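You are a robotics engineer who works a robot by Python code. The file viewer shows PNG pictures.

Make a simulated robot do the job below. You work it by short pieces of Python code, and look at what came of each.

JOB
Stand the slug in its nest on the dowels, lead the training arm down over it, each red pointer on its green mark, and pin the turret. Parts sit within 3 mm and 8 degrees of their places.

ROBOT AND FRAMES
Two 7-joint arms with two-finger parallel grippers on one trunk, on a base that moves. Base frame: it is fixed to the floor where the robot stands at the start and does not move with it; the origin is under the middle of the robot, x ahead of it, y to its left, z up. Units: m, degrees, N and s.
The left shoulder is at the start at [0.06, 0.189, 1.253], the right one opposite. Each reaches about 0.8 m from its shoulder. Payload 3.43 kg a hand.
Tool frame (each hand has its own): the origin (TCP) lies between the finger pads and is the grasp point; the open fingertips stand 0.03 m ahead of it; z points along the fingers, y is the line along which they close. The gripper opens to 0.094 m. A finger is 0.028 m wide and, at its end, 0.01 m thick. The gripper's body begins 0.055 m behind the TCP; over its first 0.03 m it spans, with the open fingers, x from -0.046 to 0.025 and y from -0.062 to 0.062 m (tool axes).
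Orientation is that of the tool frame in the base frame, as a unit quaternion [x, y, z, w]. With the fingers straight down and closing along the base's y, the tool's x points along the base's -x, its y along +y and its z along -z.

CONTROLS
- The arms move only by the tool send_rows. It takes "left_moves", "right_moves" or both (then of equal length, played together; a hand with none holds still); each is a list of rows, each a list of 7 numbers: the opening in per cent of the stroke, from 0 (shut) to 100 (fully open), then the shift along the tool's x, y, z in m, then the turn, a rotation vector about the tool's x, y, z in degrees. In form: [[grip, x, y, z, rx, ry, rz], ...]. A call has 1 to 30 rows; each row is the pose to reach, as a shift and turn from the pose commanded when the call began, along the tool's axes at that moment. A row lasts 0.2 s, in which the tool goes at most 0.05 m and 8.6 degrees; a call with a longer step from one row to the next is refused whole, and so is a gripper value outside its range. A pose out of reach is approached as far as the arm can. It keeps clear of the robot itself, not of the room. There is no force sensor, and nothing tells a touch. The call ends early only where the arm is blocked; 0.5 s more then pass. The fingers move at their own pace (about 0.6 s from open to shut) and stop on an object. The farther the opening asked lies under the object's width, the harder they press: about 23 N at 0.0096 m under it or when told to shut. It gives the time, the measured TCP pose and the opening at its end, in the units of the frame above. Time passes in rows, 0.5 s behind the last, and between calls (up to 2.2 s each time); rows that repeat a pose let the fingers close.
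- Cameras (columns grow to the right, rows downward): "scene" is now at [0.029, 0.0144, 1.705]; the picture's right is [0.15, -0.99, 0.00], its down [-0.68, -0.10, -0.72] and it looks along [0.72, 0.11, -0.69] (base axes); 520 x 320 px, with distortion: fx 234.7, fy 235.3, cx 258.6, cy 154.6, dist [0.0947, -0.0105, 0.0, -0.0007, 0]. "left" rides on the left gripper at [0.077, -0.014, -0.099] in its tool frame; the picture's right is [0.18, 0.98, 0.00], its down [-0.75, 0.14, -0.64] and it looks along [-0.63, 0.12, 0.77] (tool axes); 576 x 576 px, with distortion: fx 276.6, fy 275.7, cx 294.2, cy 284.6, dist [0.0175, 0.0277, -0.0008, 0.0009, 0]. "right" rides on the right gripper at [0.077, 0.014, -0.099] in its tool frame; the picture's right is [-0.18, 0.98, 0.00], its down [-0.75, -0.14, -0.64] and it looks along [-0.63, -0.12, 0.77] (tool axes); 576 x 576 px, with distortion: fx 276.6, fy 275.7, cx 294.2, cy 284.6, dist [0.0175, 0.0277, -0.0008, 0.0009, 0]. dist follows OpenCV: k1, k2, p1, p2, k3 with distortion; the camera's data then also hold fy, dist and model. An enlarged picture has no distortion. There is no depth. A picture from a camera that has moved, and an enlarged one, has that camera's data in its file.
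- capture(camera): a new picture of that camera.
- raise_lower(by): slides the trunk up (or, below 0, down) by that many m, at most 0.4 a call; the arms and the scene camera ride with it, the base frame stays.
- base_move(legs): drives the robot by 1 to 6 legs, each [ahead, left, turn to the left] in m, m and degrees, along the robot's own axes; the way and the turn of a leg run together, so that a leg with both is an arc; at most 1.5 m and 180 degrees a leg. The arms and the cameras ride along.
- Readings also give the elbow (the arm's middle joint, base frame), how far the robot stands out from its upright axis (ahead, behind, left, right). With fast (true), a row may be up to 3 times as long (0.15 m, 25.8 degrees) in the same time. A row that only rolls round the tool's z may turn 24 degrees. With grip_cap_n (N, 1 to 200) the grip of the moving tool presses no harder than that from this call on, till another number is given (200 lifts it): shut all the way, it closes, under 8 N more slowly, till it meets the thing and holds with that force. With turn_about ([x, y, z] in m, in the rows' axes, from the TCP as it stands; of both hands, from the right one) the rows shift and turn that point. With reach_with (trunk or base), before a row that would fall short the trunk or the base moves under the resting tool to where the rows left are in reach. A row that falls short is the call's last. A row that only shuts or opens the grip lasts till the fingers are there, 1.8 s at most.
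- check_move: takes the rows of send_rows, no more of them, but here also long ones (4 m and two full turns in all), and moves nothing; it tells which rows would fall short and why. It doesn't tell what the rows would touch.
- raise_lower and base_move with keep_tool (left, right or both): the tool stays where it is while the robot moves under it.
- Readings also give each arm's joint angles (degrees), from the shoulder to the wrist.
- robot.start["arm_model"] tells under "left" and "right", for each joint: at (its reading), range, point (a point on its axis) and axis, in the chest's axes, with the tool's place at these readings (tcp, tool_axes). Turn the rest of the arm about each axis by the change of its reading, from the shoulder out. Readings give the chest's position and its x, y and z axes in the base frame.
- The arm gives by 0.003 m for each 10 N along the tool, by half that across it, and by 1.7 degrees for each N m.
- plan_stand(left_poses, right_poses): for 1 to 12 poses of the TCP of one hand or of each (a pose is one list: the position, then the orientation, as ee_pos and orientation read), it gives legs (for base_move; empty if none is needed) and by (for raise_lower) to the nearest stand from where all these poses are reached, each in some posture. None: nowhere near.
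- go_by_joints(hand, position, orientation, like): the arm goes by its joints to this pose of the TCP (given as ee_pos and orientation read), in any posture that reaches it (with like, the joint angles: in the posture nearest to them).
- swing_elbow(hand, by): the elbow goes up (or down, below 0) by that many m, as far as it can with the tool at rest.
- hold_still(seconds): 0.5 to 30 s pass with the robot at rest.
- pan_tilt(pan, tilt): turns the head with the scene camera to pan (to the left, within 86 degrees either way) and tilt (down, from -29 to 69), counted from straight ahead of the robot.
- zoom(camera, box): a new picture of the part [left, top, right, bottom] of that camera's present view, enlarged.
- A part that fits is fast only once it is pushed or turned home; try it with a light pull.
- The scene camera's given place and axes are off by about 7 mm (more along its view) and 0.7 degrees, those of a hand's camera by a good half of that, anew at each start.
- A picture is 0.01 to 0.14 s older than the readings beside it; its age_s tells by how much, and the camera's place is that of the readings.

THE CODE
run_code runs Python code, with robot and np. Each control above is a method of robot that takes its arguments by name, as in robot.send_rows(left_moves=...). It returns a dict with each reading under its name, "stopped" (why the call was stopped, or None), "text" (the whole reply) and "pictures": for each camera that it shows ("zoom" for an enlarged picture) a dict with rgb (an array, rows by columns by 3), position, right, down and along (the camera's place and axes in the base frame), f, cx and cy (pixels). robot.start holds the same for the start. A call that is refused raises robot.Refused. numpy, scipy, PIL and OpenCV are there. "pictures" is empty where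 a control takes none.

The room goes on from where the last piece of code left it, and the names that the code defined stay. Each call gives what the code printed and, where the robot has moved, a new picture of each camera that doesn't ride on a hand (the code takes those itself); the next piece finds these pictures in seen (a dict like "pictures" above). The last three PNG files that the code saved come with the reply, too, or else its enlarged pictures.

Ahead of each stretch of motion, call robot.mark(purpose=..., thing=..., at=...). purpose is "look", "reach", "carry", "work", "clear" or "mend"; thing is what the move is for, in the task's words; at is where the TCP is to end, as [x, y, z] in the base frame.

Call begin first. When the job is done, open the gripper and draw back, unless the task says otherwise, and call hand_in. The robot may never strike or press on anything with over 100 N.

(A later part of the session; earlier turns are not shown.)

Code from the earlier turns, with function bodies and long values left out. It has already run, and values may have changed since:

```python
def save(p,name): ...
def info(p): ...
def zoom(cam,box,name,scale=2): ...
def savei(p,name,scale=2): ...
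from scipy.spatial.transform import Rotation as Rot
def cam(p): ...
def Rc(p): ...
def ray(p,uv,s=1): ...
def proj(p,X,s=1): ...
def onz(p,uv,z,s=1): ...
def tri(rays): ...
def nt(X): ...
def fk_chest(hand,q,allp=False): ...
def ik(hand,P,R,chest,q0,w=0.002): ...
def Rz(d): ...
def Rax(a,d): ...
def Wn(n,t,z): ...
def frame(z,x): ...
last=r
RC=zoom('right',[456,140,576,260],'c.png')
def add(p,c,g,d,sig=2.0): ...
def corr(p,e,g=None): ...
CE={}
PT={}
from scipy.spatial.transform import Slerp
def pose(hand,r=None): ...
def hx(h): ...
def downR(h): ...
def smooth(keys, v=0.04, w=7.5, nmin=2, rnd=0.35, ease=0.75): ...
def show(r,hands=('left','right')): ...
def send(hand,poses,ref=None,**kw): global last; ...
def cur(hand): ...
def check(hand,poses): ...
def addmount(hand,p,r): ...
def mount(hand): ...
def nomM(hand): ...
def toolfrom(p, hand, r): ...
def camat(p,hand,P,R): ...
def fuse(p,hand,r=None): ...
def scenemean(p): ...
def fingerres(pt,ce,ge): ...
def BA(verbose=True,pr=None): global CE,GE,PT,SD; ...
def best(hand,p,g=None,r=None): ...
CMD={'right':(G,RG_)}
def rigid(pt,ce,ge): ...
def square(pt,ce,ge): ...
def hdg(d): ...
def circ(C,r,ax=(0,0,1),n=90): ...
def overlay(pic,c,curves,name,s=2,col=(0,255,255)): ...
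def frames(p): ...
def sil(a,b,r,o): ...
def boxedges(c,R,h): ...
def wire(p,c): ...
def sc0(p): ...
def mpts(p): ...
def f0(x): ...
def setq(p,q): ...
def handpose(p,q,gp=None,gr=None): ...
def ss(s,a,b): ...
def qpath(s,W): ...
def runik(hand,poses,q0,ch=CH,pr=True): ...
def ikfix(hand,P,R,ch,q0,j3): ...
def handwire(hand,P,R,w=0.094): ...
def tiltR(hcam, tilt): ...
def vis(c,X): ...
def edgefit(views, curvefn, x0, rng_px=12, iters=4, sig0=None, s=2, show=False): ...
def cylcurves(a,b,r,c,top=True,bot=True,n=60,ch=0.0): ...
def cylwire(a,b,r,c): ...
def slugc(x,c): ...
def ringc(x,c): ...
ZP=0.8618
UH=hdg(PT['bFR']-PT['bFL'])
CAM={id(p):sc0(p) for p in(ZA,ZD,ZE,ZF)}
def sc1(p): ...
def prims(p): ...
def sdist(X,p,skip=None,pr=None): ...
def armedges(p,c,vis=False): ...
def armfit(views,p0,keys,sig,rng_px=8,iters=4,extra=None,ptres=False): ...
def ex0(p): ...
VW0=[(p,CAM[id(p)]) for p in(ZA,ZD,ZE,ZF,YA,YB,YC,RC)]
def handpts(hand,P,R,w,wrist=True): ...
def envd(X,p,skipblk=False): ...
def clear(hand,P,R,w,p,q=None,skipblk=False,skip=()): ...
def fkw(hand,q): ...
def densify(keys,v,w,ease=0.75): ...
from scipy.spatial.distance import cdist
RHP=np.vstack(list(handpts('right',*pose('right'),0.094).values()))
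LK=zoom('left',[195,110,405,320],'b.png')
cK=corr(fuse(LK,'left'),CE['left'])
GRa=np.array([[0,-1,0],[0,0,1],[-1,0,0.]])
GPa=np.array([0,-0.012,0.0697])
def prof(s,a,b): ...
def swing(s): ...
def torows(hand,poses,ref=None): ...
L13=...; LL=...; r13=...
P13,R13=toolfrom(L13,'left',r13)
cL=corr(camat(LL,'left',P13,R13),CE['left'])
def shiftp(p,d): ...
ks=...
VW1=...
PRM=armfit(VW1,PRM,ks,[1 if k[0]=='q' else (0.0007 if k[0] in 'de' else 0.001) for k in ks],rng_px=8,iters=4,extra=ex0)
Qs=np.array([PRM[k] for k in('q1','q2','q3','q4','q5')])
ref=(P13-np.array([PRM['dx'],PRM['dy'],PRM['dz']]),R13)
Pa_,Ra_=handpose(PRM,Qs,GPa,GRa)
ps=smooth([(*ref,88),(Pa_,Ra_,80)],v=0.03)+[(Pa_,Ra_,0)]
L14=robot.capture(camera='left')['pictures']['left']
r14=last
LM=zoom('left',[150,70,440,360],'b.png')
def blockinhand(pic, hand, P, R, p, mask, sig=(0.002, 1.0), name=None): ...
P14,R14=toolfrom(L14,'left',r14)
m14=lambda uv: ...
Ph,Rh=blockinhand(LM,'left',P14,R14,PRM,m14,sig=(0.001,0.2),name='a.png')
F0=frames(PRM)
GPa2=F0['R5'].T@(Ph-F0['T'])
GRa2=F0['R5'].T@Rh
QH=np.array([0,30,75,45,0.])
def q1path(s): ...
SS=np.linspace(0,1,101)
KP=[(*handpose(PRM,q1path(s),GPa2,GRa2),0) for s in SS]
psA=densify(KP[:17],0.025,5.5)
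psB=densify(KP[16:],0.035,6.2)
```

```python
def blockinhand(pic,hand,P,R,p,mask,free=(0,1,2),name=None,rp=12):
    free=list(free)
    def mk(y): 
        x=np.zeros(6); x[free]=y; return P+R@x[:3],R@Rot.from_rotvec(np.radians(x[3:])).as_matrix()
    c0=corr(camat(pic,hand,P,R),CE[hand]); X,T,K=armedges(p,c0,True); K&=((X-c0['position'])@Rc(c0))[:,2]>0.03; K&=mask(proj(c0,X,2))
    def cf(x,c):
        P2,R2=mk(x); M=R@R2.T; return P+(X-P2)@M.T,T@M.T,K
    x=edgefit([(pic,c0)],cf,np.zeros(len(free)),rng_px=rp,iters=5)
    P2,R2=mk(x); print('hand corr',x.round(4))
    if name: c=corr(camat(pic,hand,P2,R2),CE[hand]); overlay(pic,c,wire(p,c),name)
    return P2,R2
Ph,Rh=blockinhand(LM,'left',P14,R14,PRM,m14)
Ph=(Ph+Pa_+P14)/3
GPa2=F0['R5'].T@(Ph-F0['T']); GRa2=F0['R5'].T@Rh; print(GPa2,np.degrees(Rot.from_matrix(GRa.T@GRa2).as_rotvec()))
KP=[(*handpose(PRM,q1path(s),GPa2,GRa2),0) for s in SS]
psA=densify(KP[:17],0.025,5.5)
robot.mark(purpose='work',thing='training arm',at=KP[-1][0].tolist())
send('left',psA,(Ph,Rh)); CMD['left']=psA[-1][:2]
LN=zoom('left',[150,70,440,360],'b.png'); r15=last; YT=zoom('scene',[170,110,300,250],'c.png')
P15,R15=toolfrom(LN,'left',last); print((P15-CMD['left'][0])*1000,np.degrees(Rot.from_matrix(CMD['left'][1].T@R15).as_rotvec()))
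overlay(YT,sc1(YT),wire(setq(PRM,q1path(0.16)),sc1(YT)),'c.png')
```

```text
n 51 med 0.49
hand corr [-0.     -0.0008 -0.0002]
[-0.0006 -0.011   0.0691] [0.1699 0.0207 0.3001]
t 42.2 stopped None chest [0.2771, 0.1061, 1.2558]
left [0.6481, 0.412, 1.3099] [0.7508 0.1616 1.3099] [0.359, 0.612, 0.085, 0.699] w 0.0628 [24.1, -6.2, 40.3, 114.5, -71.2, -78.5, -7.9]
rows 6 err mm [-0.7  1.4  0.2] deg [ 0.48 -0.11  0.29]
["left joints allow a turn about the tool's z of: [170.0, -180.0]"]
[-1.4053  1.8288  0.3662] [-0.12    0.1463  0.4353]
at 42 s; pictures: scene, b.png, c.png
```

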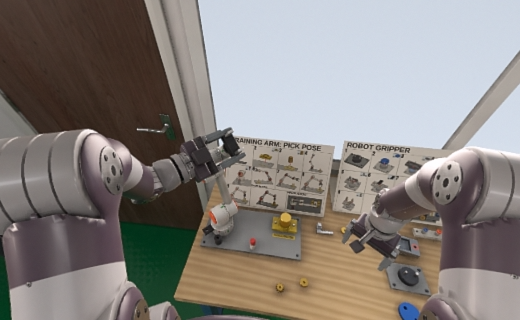

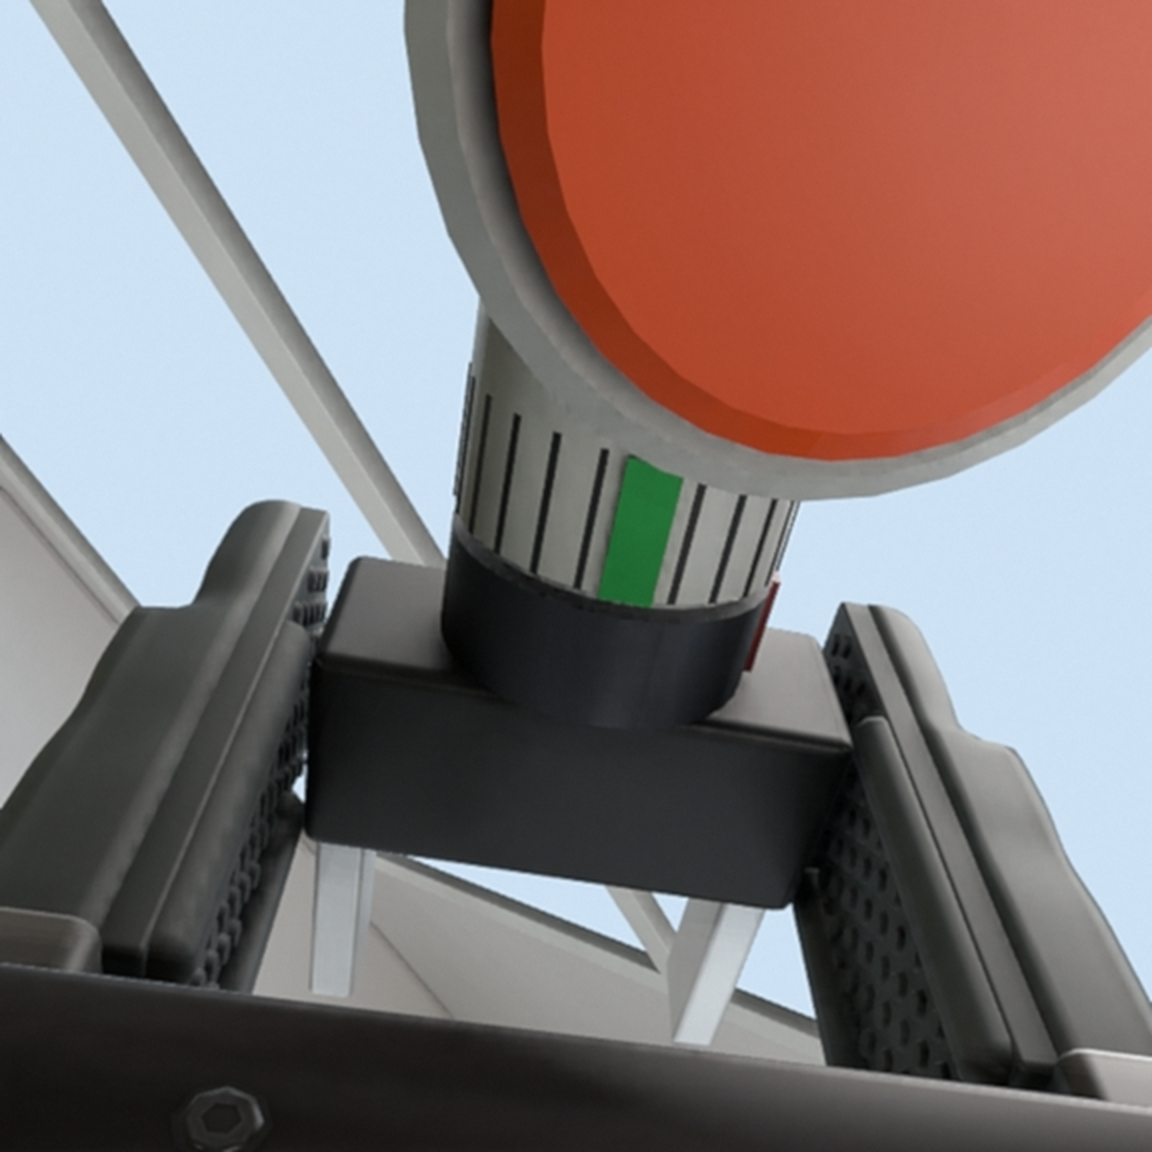

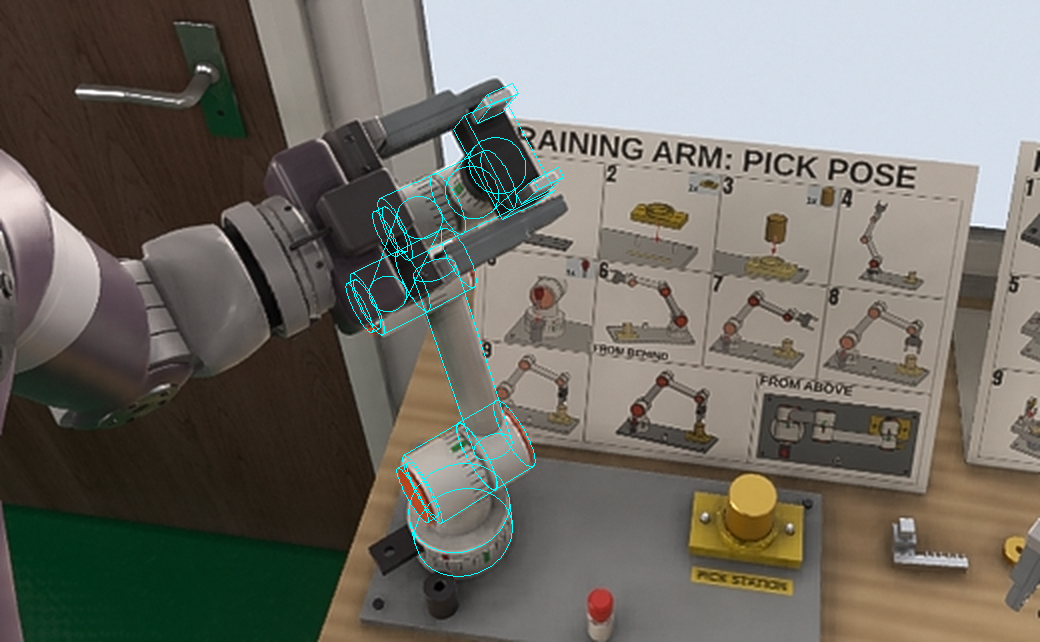

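```python
psB=densify(KP[16:],0.033,6.0); print(len(psB))
t=robot.check_move(left_moves=torows('left',psB,CMD['left']))['text']; print(t)
if 'every row' in t:
    send('left',psB,CMD['left']); CMD['left']=psB[-1][:2]
    LO=zoom('left',[150,70,440,360],'b.png'); r16=last; YU=zoom('scene',[190,150,330,255],'c.png')
    P16,R16=toolfrom(LO,'left',last); print((P16-CMD['left'][0])*1000,np.degrees(Rot.from_matrix(CMD['left'][1].T@R16).as_rotvec()))
    overlay(YU,sc1(YU),wire(setq(PRM,QH),sc1(YU)),'a.png'); print(info(YU))
```

```text
23
every row is in reach
t 47.2 stopped None chest [0.2765, 0.1044, 1.2567]
left [0.7733, 0.2278, 1.0021] [ 0.8043 -0.0546  1.0021] [0.637, 0.305, 0.706, 0.054] w 0.0625 [-45.8, 62.4, 37.8, 74.9, 46.7, -86.8, -153.5]
rows 23 err mm [ 1.5 -0.9  1. ] deg [-0.17 -0.29  0.13]
["left joints allow a turn about the tool's z of: [20.0, -340.0]"]
[ 1.0736 -0.5173  0.8514] [-0.0002  0.1974 -0.3539]
{'position': [0.2977, 0.1268, 1.709], 'right': [0.482, -0.8762, -0.0004], 'down': [-0.6037, -0.3318, -0.7249], 'along': [0.635, 0.3497, -0.6888], 'f': 730.4, 'cx': 255.6, 'cy': 14.3, 'age_s': 0.017}
at 47 s; pictures: scene, b.png, c.png, a.png
```

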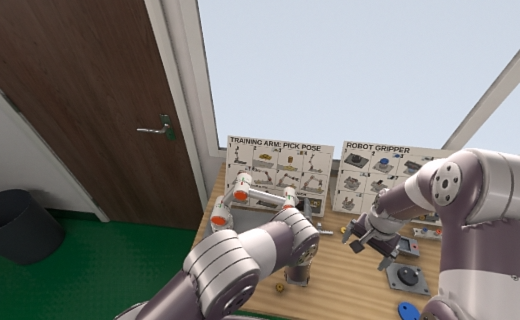

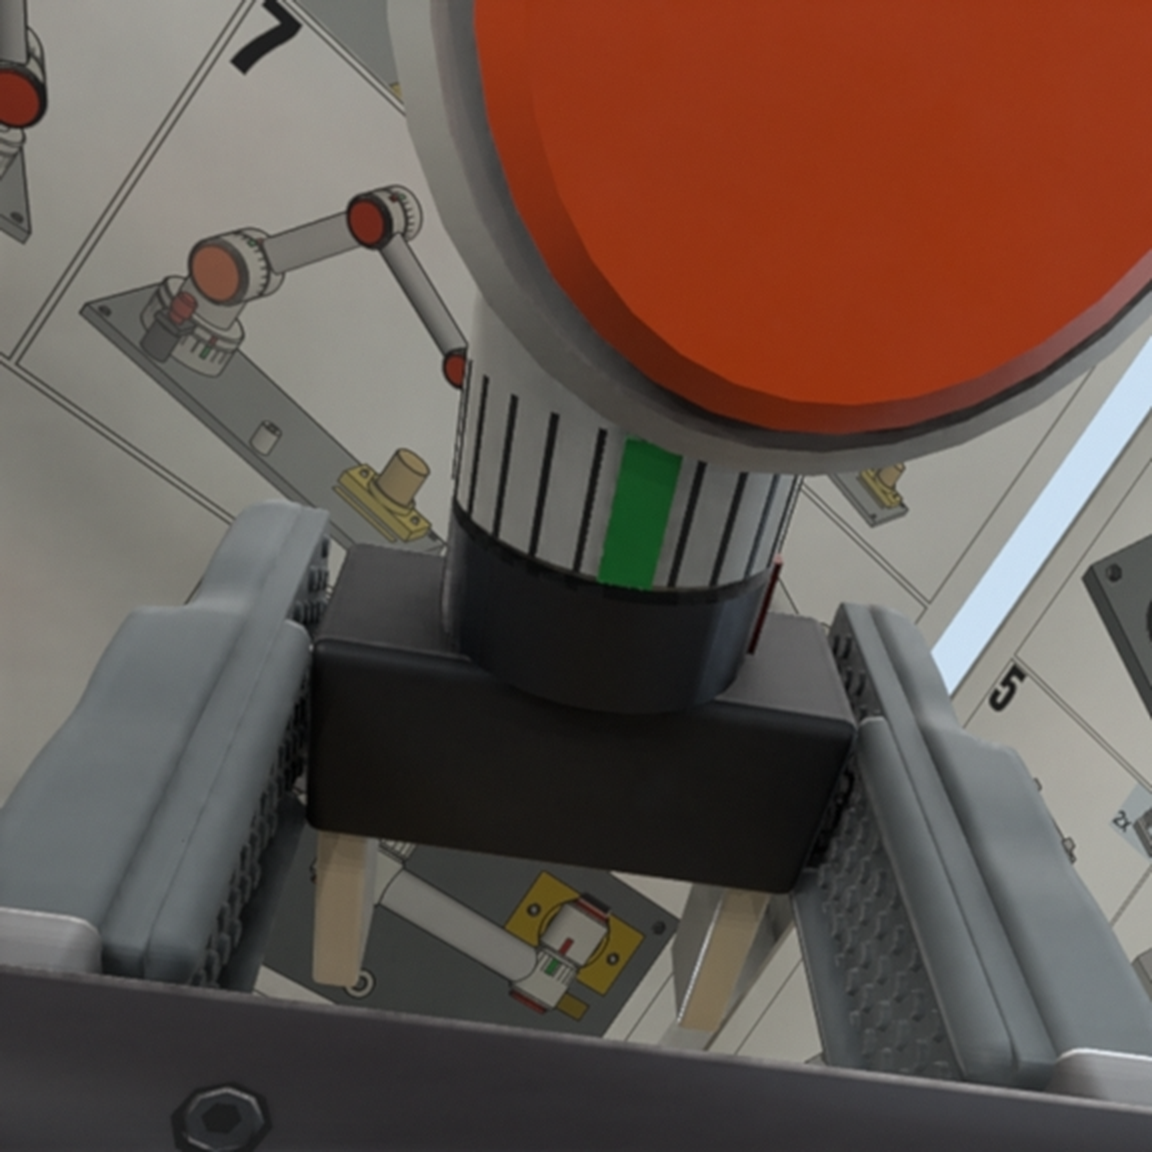

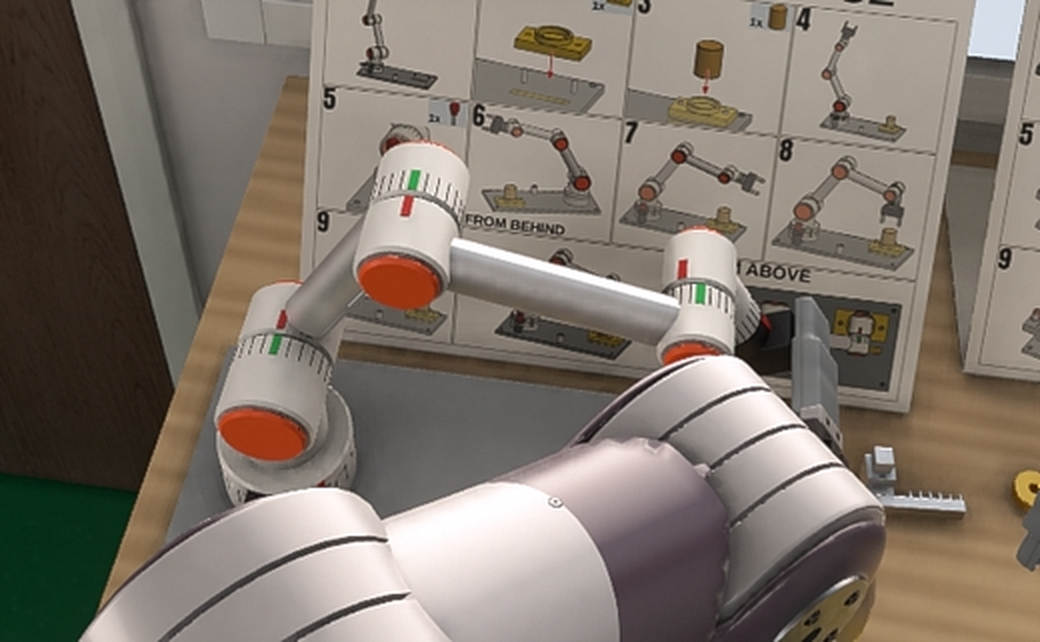

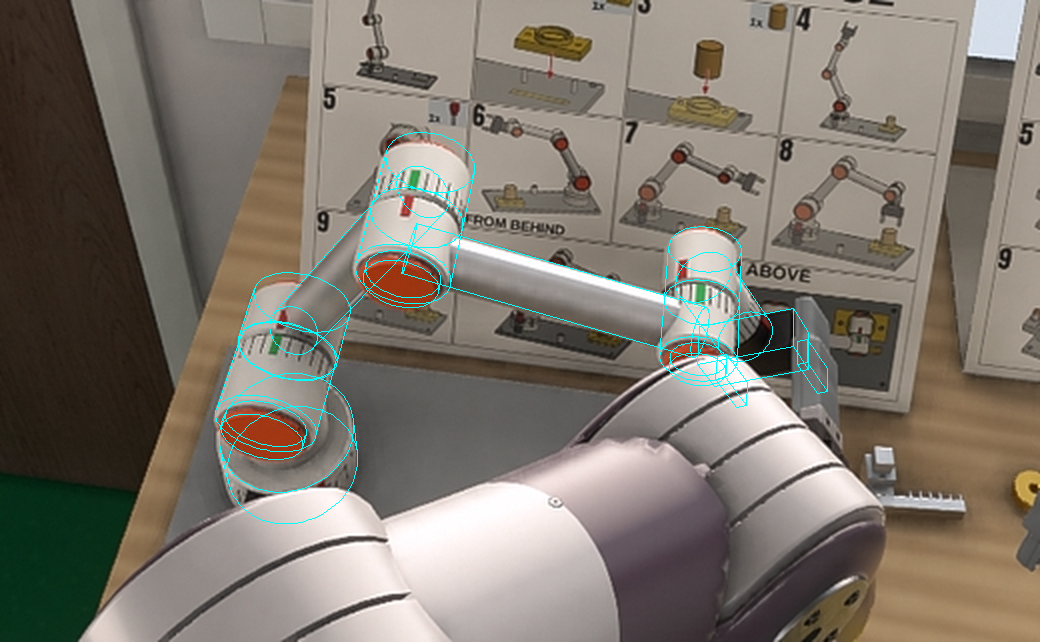

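```python
YV=zoom('scene',[205,195,245,222],'a.png'); YW=zoom('scene',[225,167,265,194],'b.png')
cR=CAM[id(RC)]; pn=PT['pin0']
def pw(c,xy,items): 
    out=[]
    for z0,z1_,r in items: out+=cylwire(np.r_[xy,z0],np.r_[xy,z1_],r,c)
    return out
items=[(ZP,ZP+0.025,0.01),(ZP+0.025,ZP+0.034,0.0075),(ZP+0.034,pn[2]-0.002,0.01)]
overlay(RC,cR,pw(cR,pn[:2],items)+[circ(pn,0.008)],'c.png'); print(pn)
```

```text
[0.6351 0.3313 0.9131]
at 47 s; pictures: a.png, b.png, c.png
```

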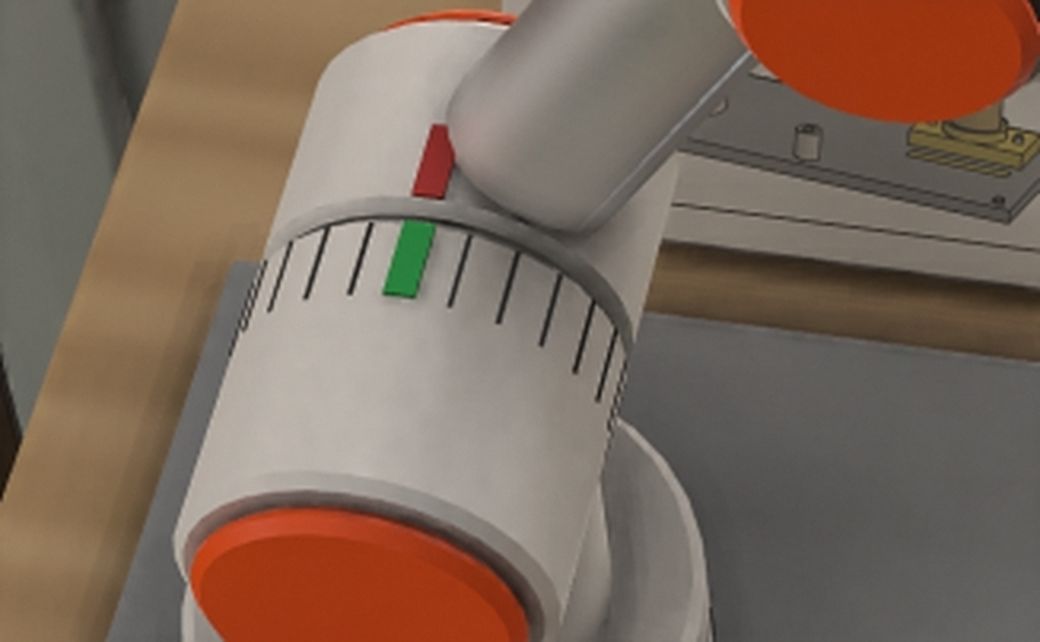

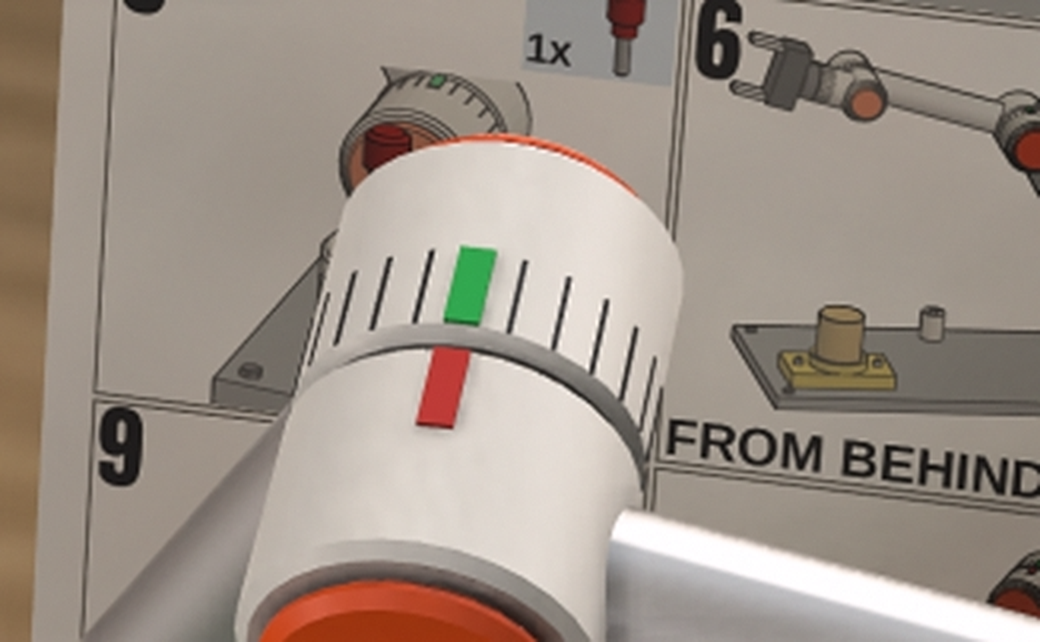

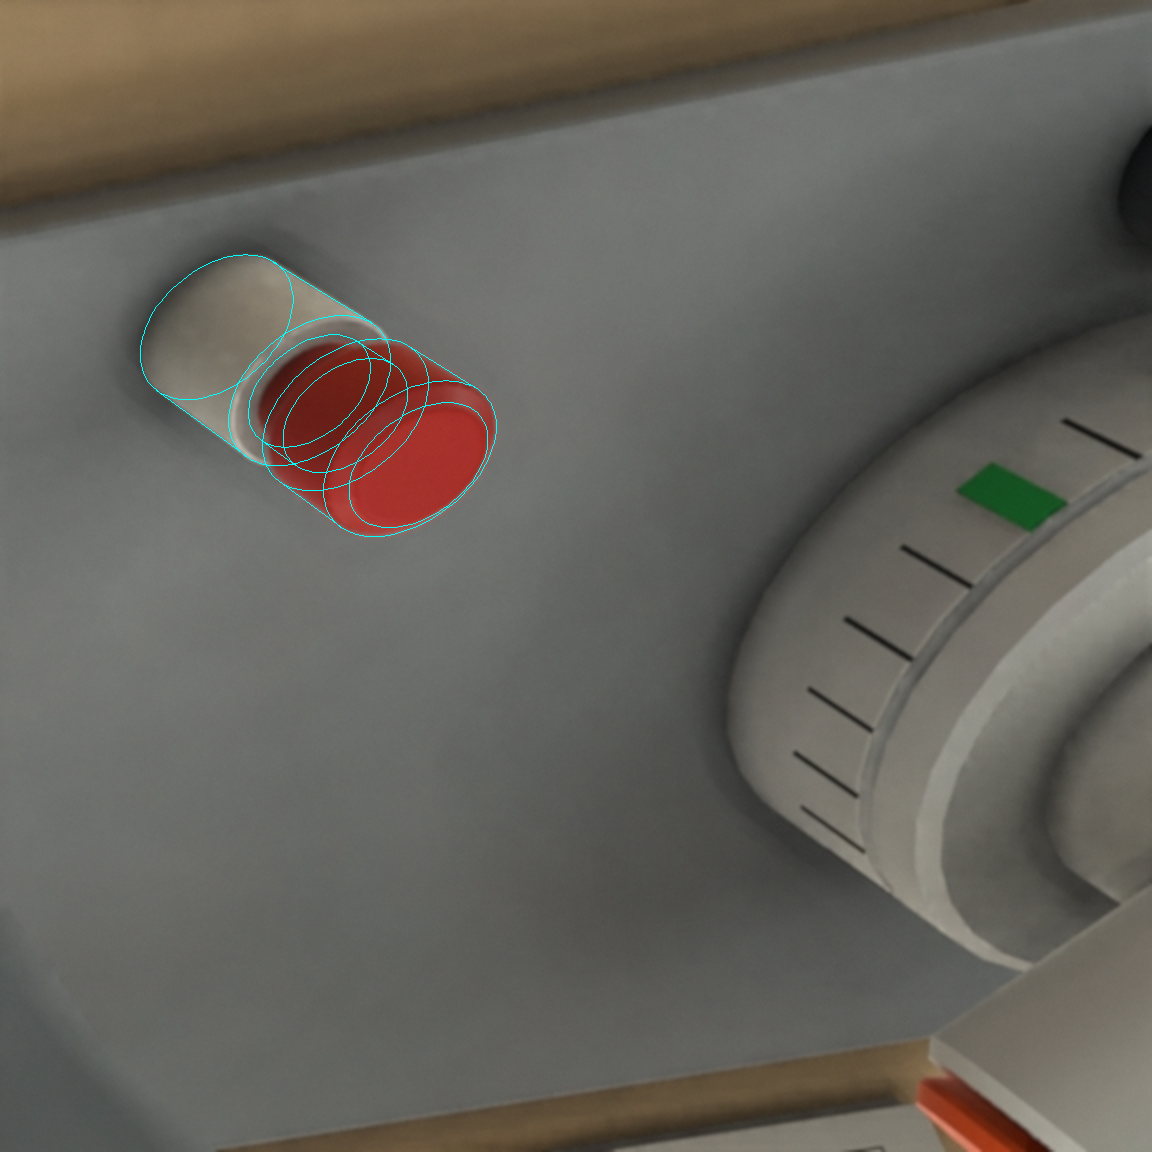

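```python
PH=setq(PRM,QH)
ref=CMD['left']; back=ref[0]-ref[1][:,2]*0.06
RPIN=tiltR(UH+270,30); headc=np.r_[pn[:2],0.905]
HP=np.array([0.001,0,0.022]); Ppin=headc-RPIN@HP; Ppp=Ppin-RPIN[:,2]*0.045; print(nt(Ppin),nt(Ppp),nt(RPIN[:,2]))
CH=(np.array([0.2763,0.1058,1.255]),Rz(20.41))
qa=np.array(last['left_joint angles']); qk,_=ik('left',back,ref[1],CH,qa,w=0.01)
qe,e=ik('left',Ppp,RPIN,CH,[-20,30,40,105,20,-30,0],w=0.01); print(qk.round(0),qe.round(0),e)
print(np.degrees(Rot.from_matrix(ref[1].T@RPIN).magnitude()))
ps=smooth([(back,ref[1],88),(Wn(0.69,-0.01,1.0),Slerp([0,1],Rot.from_matrix([ref[1],RPIN]))(0.4).as_matrix(),65),(Ppp,RPIN,50)],v=0.04,w=8.4,rnd=0.5,ease=0.6); print(len(ps))
q=qk
for P,R,g in ps:
    q,e=ik('left',P,R,CH,q,w=0.01); print(nt(P).round(3),q.round(0),round(e,1),clear('left',P,R,g*0.00094,PH,q),'R %.0f'%(1000*cdist(np.vstack(list(handpts('left',P,R,0.08).values())),RHP).min()))
print(robot.check_move(left_moves=torows('left',[(back,ref[1],88)]+ps,ref))['text'])
```

```text
[0.7005 0.0903 0.9246] [0.678  0.09   0.9635] [ 0.5     0.0055 -0.866 ]
[ -54.   59.   42.   81.   54.  -91. -148.] [-25.  27.  45. 113.  22. -35.   4.] 0.0005932965576782369
154.2656911045058
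20
[ 0.741 -0.052  1.001] [ -54.   58.   43.   81.   56.  -91. -146.] 0.0 ['fing-blk 31', 'body-cW 74'] R 75
[ 0.734 -0.047  1.001] [ -56.   57.   43.   81.   61.  -89. -141.] 0.0 ['fing-blk 33', 'body-cW 79'] R 79
[ 0.727 -0.041  1.001] [ -57.   56.   44.   81.   67.  -86. -135.] 0.0 ['fing-W 22', 'body-cW 81'] R 84
[ 0.72  -0.035  1.001] [ -59.   54.   44.   81.   72.  -84. -129.] 0.0 ['fing-W 12', 'body-cW 83'] R 89
[ 0.713 -0.029  1.   ] [ -60.   52.   45.   82.   76.  -81. -123.] 0.0 ['fing-cW 8', 'body-cW 86'] R 90
[ 0.707 -0.022  1.   ] [ -60.   49.   45.   82.   80.  -77. -117.] 0.0 ['fing-cW 12', 'body-cW 87'] R 93
[ 0.701 -0.016  0.999] [ -60.   47.   46.   83.   83.  -74. -112.] 0.0 ['fing-cW 20', 'body-cW 86'] R 99
[ 0.696 -0.008  0.997] [ -59.   44.   47.   85.   85.  -70. -106.] 0.0 ['fing-W 26', 'body-cW 82'] R 99
[ 0.692 -0.001  0.995] [ -59.   41.   48.   86.   86.  -66. -100.] 0.0 ['fing-W 34', 'body-cW 80'] R 93
[0.689 0.007 0.993] [-57.  38.  49.  87.  87. -62. -94.] 0.0 ['fing-W 45', 'body-cW 78'] R 86
[0.687 0.016 0.99 ] [-55.  35.  51.  89.  87. -58. -88.] 0.0 ['fing-cW 55', 'body-cW 73'] R 83
[0.686 0.025 0.987] [-53.  32.  52.  90.  85. -53. -81.] 0.0 ['fing-pin 59', 'body-cW 70'] R 82
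[0.685 0.034 0.984] [-50.  28.  55.  91.  83. -49. -75.] 0.0 ['fing-pin 55', 'body-cW 67'] R 86
[0.684 0.043 0.981] [-47.  24.  58.  92.  80. -44. -67.] 0.0 ['fing-pin 51', 'body-cW 68'] R 92
[0.683 0.052 0.977] [-44.  20.  61.  92.  75. -39. -59.] 0.0 ['fing-pin 47', 'body-cW 74'] R 105
[0.681 0.061 0.974] [-40.  15.  66.  92.  70. -35. -51.] 0.0 ['fing-pin 41', 'body-L2 76'] R 122
[0.68  0.07  0.971] [-36.  10.  71.  90.  63. -30. -42.] 0.0 ['fing-pin 35', 'body-cW 78'] R 142
[0.679 0.079 0.967] [-31.   4.  78.  88.  55. -25. -32.] 0.0 ['fing-pin 32', 'body-cE 81'] R 164
[0.678 0.087 0.965] [-27.  -3.  87.  84.  46. -20. -23.] 0.0 ['fing-pin 30', 'body-cE 80'] R 187
[0.678 0.09  0.964] [-25.  -6.  90.  82.  43. -18. -19.] 0.0 ['fing-pin 30', 'body-cE 80'] R 193
every row is in reach
at 47 s; pictures: scene
```

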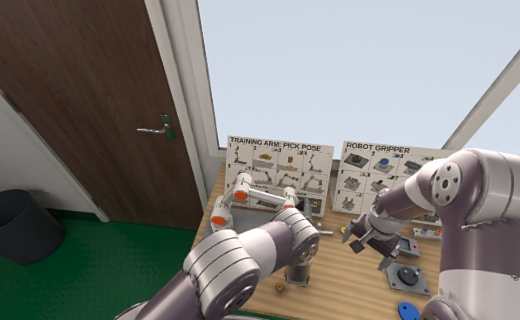

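```python
back=ref[0]-ref[1][:,2]*0.07
Rh0=tiltR(UH+270,90); dv=np.degrees(Rot.from_matrix(Rh0.T@ref[1]).as_rotvec()); print(dv)
def topin(s):
    R=tiltR(UH+270,90-60*s)@Rot.from_rotvec(np.radians(dv)*(1-s)).as_matrix()
    P=back+(Ppp-back)*s+Wn(-0.025,0,-0.004)*np.sin(np.pi*s**0.7)
    return P,R,88-38*ss(s,0,0.25)
ps=densify([topin(s) for s in np.linspace(0,1,41)],0.04,8.4,ease=0.6); print(len(ps))
q=qk; mins=[]
for P,R,g in ps:
    q,e=ik('left',P,R,CH,q,w=0.01); cl=clear('left',P,R,g*0.00094+0.01,PH,q); mins.append(float(cl[0].split()[1]))
    print(nt(P).round(3),q.round(0),round(e,1),cl,'R %.0f'%(1000*cdist(np.vstack(list(handpts('left',P,R,0.08).values())),RHP).min()))
t=robot.check_move(left_moves=torows('left',[(back,ref[1],88)]+ps,ref))['text']; print(t)
if 'every row' in t and min(mins)>18:
    robot.mark(purpose='clear',thing='training arm',at=back.tolist())
    send('left',[(ref[0],ref[1],88)]+smooth([(ref[0],ref[1],88),(back,ref[1],88)],v=0.035),ref); CMD['left']=(back,ref[1])
    LP=zoom('left',[150,20,440,310],'b.png'); r17=last
    robot.mark(purpose='reach',thing='pin',at=Ppin.tolist())
    send('left',ps,CMD['left']); CMD['left']=(Ppp,RPIN)
    L18=robot.capture(camera='left')['pictures']['left']; savei(L18,'a.png'); r18=last
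    YX=zoom('scene',[195,160,315,255],'c.png')
```

```text
[  0.0325   0.2299 150.3   ]
21
[ 0.728 -0.052  1.   ] [ -56.   57.   44.   83.   56.  -91. -145.] 0.0 ['fing-blk 45', 'fore-plate 82'] R 77
[ 0.719 -0.045  0.997] [ -56.   55.   46.   85.   57.  -89. -136.] 0.0 ['fing-W 39', 'body-plate 86'] R 86
[ 0.711 -0.038  0.994] [ -57.   52.   48.   87.   57.  -87. -127.] 0.0 ['fing-W 31', 'body-plate 88'] R 96
[ 0.705 -0.03   0.992] [ -57.   49.   50.   89.   56.  -84. -119.] 0.0 ['fing-W 27', 'body-plate 88'] R 108
[ 0.699 -0.023  0.989] [ -56.   47.   51.   91.   56.  -82. -110.] 0.0 ['fing-cW 29', 'body-plate 89'] R 117
[ 0.695 -0.016  0.987] [ -56.   44.   53.   93.   55.  -79. -102.] 0.0 ['fing-cW 34', 'body-plate 91'] R 124
[ 0.691 -0.008  0.985] [-55.  41.  54.  94.  53. -76. -94.] 0.0 ['fing-W 41', 'body-plate 94'] R 132
[ 0.688 -0.001  0.983] [-54.  39.  56.  96.  51. -74. -86.] 0.0 ['fing-W 46', 'body-plate 98'] R 141
[0.685 0.007 0.981] [-52.  36.  57.  97.  50. -71. -78.] 0.0 ['fing-W 50', 'body-cW 98'] R 150
[0.683 0.014 0.979] [-51.  34.  58.  99.  47. -68. -71.] 0.0 ['fing-W 56', 'body-cW 95'] R 159
[0.681 0.022 0.978] [-49.  31.  59. 100.  45. -65. -63.] 0.0 ['fing-pin 60', 'body-cW 94'] R 162
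[0.68  0.029 0.976] [-46.  29.  59. 101.  43. -62. -56.] 0.0 ['fing-pin 58', 'body-cW 93'] R 163
[0.679 0.037 0.974] [-44.  27.  60. 102.  41. -58. -49.] 0.0 ['fing-pin 56', 'body-cW 90'] R 167
[0.679 0.044 0.973] [-42.  24.  60. 103.  38. -55. -42.] 0.0 ['fing-pin 48', 'body-cW 90'] R 168
[0.678 0.051 0.971] [-39.  23.  61. 103.  36. -51. -35.] 0.0 ['fing-pin 42', 'body-L2 91'] R 172
[0.678 0.059 0.97 ] [-36.  21.  61. 104.  34. -47. -28.] 0.0 ['fing-pin 36', 'body-L2 89'] R 175
[0.678 0.066 0.968] [-33.  19.  61. 104.  31. -43. -21.] 0.0 ['fing-pin 31', 'body-L2 87'] R 178
[0.678 0.074 0.967] [-31.  18.  61. 104.  30. -39. -15.] 0.0 ['fing-pin 29', 'body-L2 87'] R 182
[0.678 0.081 0.965] [-28.  17.  61. 103.  28. -35.  -8.] 0.0 ['fing-pin 30', 'body-cE 83'] R 186
[0.678 0.088 0.964] [-26.  16.  61. 103.  26. -31.  -3.] 0.0 ['fing-pin 32', 'body-cE 80'] R 192
[0.678 0.09  0.964] [-25.  16.  61. 102.  26. -29.  -1.] 0.0 ['fing-pin 33', 'body-cE 80'] R 193
every row is in reach
t 49.4 stopped None chest [0.275, 0.104, 1.2558]
left [0.7067, 0.2021, 1.0033] [ 0.7329 -0.0556  1.0033] [0.638, 0.305, 0.705, 0.053] w 0.0823 [-55.3, 58.1, 43.2, 82.0, 56.2, -91.9, -147.5]
rows 5 err mm [ 0.3 -1.4  2.1] deg [-0.12 -0.1   0.17]
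["left joints allow a turn about the tool's z of: [20.0, -330.0]"]
t 54.0 stopped None chest [0.2768, 0.1043, 1.2558]
left [0.6056, 0.3192, 0.9637] [0.6787 0.0893 0.9637] [-0.178, 0.949, 0.045, 0.257] w 0.0474 [-25.1, 16.0, 60.7, 102.9, 25.5, -30.0, 0.5]
rows 21 err mm [ 1.  -0.5  0.2] deg [-0.24 -0.35  0.23]
["left joints allow a turn about the tool's z of: [180.0, -200.0]"]
at 54 s; pictures: scene, b.png, a.png, c.png
```

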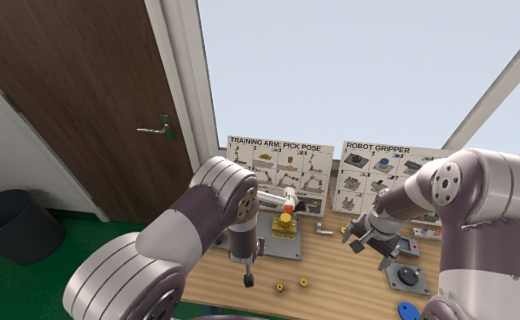

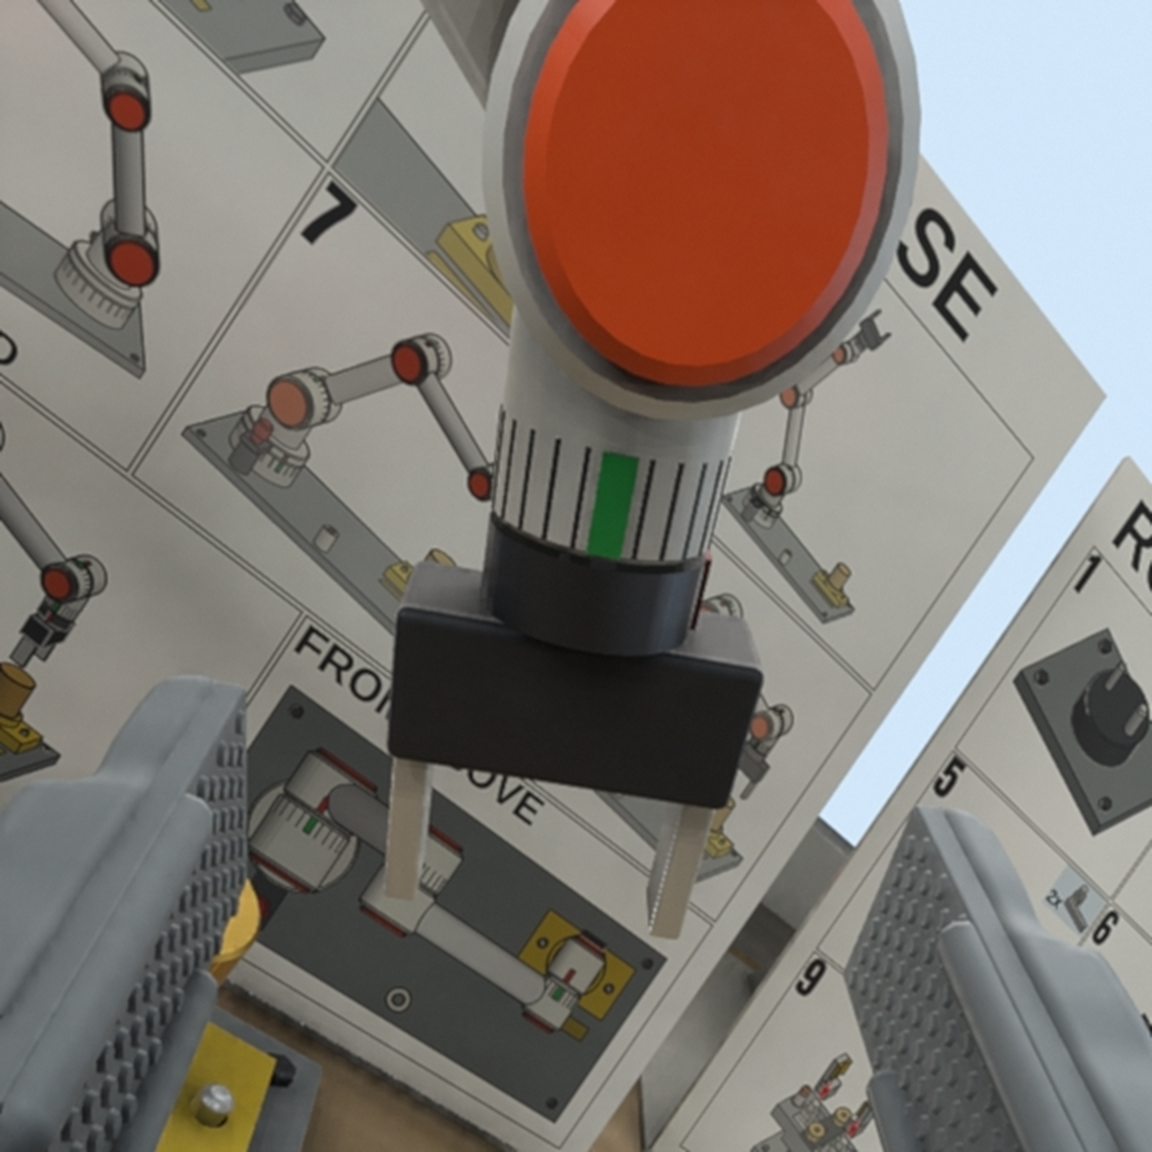

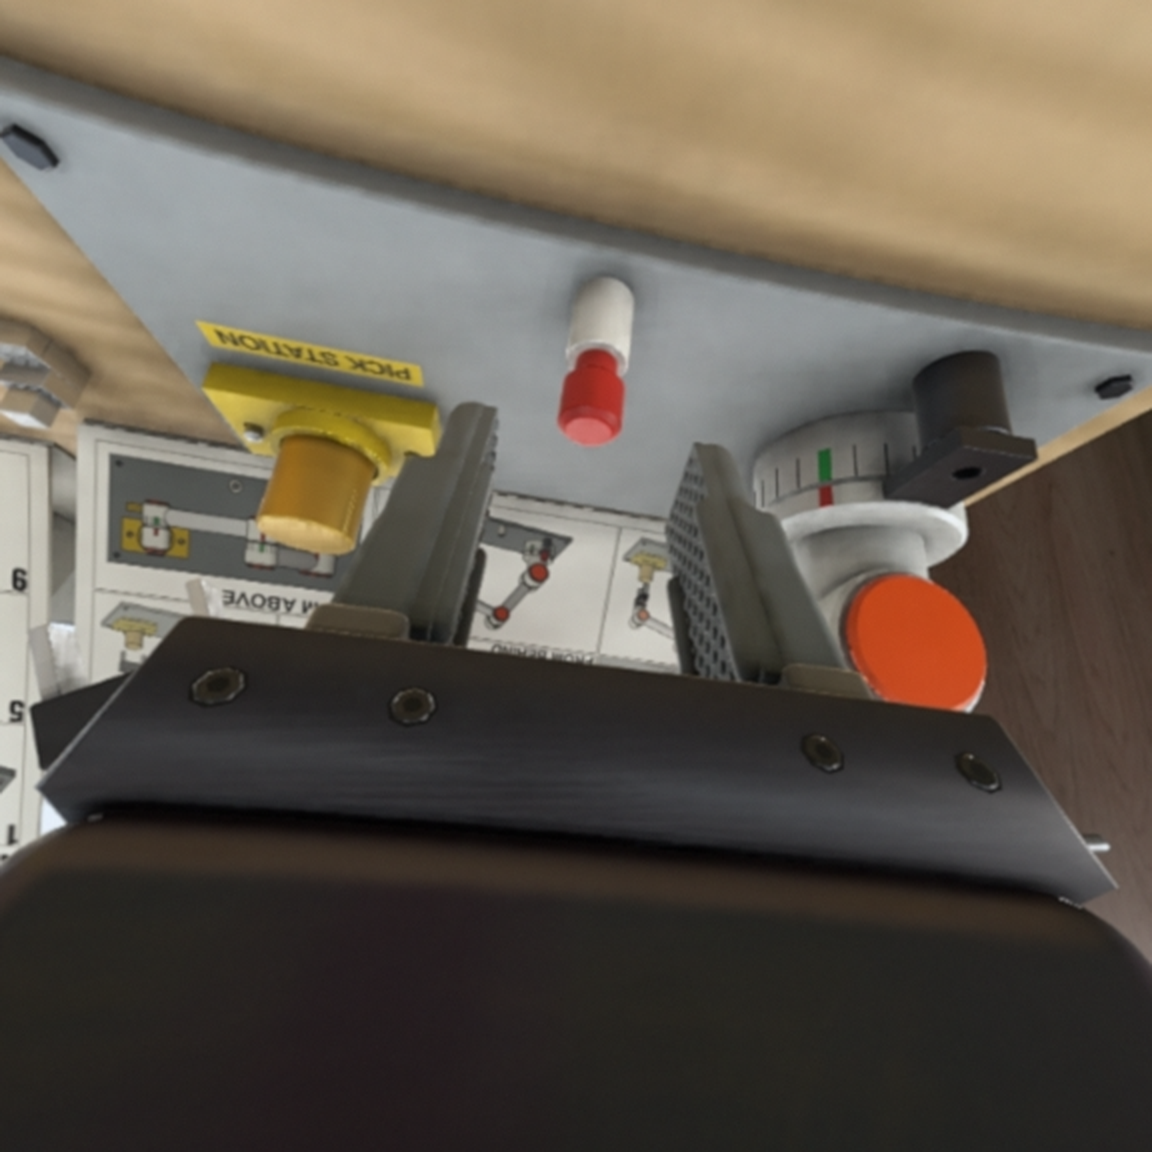

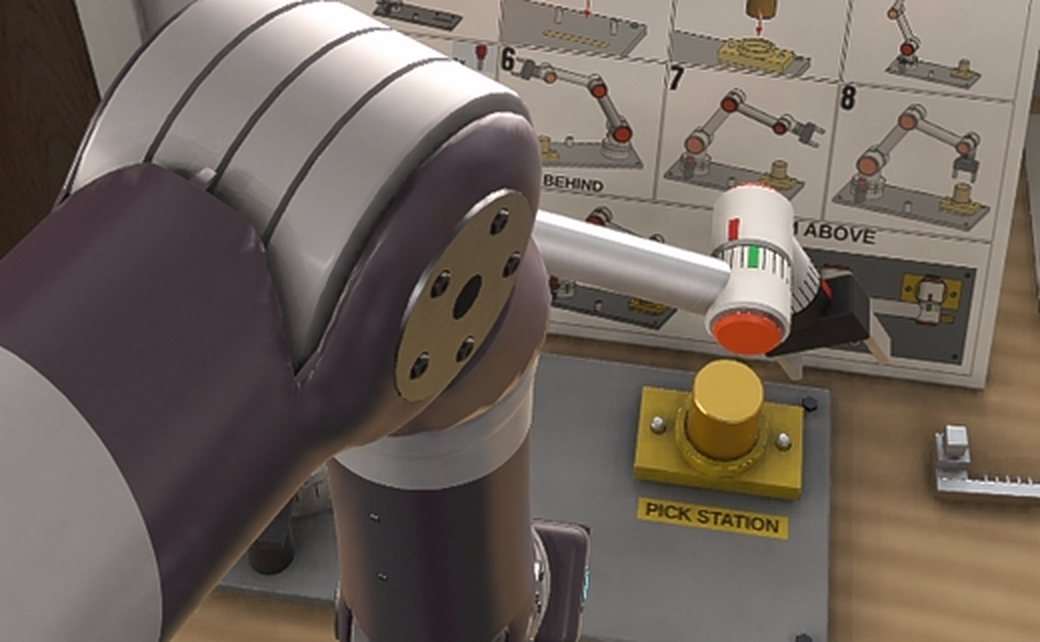

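```python
LQ=zoom('left',[248,130,348,230],'a.png'); LR=zoom('left',[385,155,535,305],'b.png'); LS=zoom('left',[85,145,225,285],'c.png')
YY=zoom('scene',[270,180,315,235],'d.png')
P18,R18=toolfrom(L18,'left',r18); print(P18,Ppp)
cQ=corr(camat(LQ,'left',P18,R18),CE['left'])
items=[(ZP,ZP+0.025,0.01),(ZP+0.026,ZP+0.035,0.007),(ZP+0.036,pn[2]-0.002,0.0098)]
overlay(LQ,cQ,pw(cQ,pn[:2],items)+[circ(pn,0.0078)],'a.png')
savei(LR,'b.png'); savei(LS,'c.png')
```

```text
[0.6061 0.3188 0.9634] [0.6046 0.3197 0.9635]
at 54 s; pictures: a.png, b.png, c.png
```

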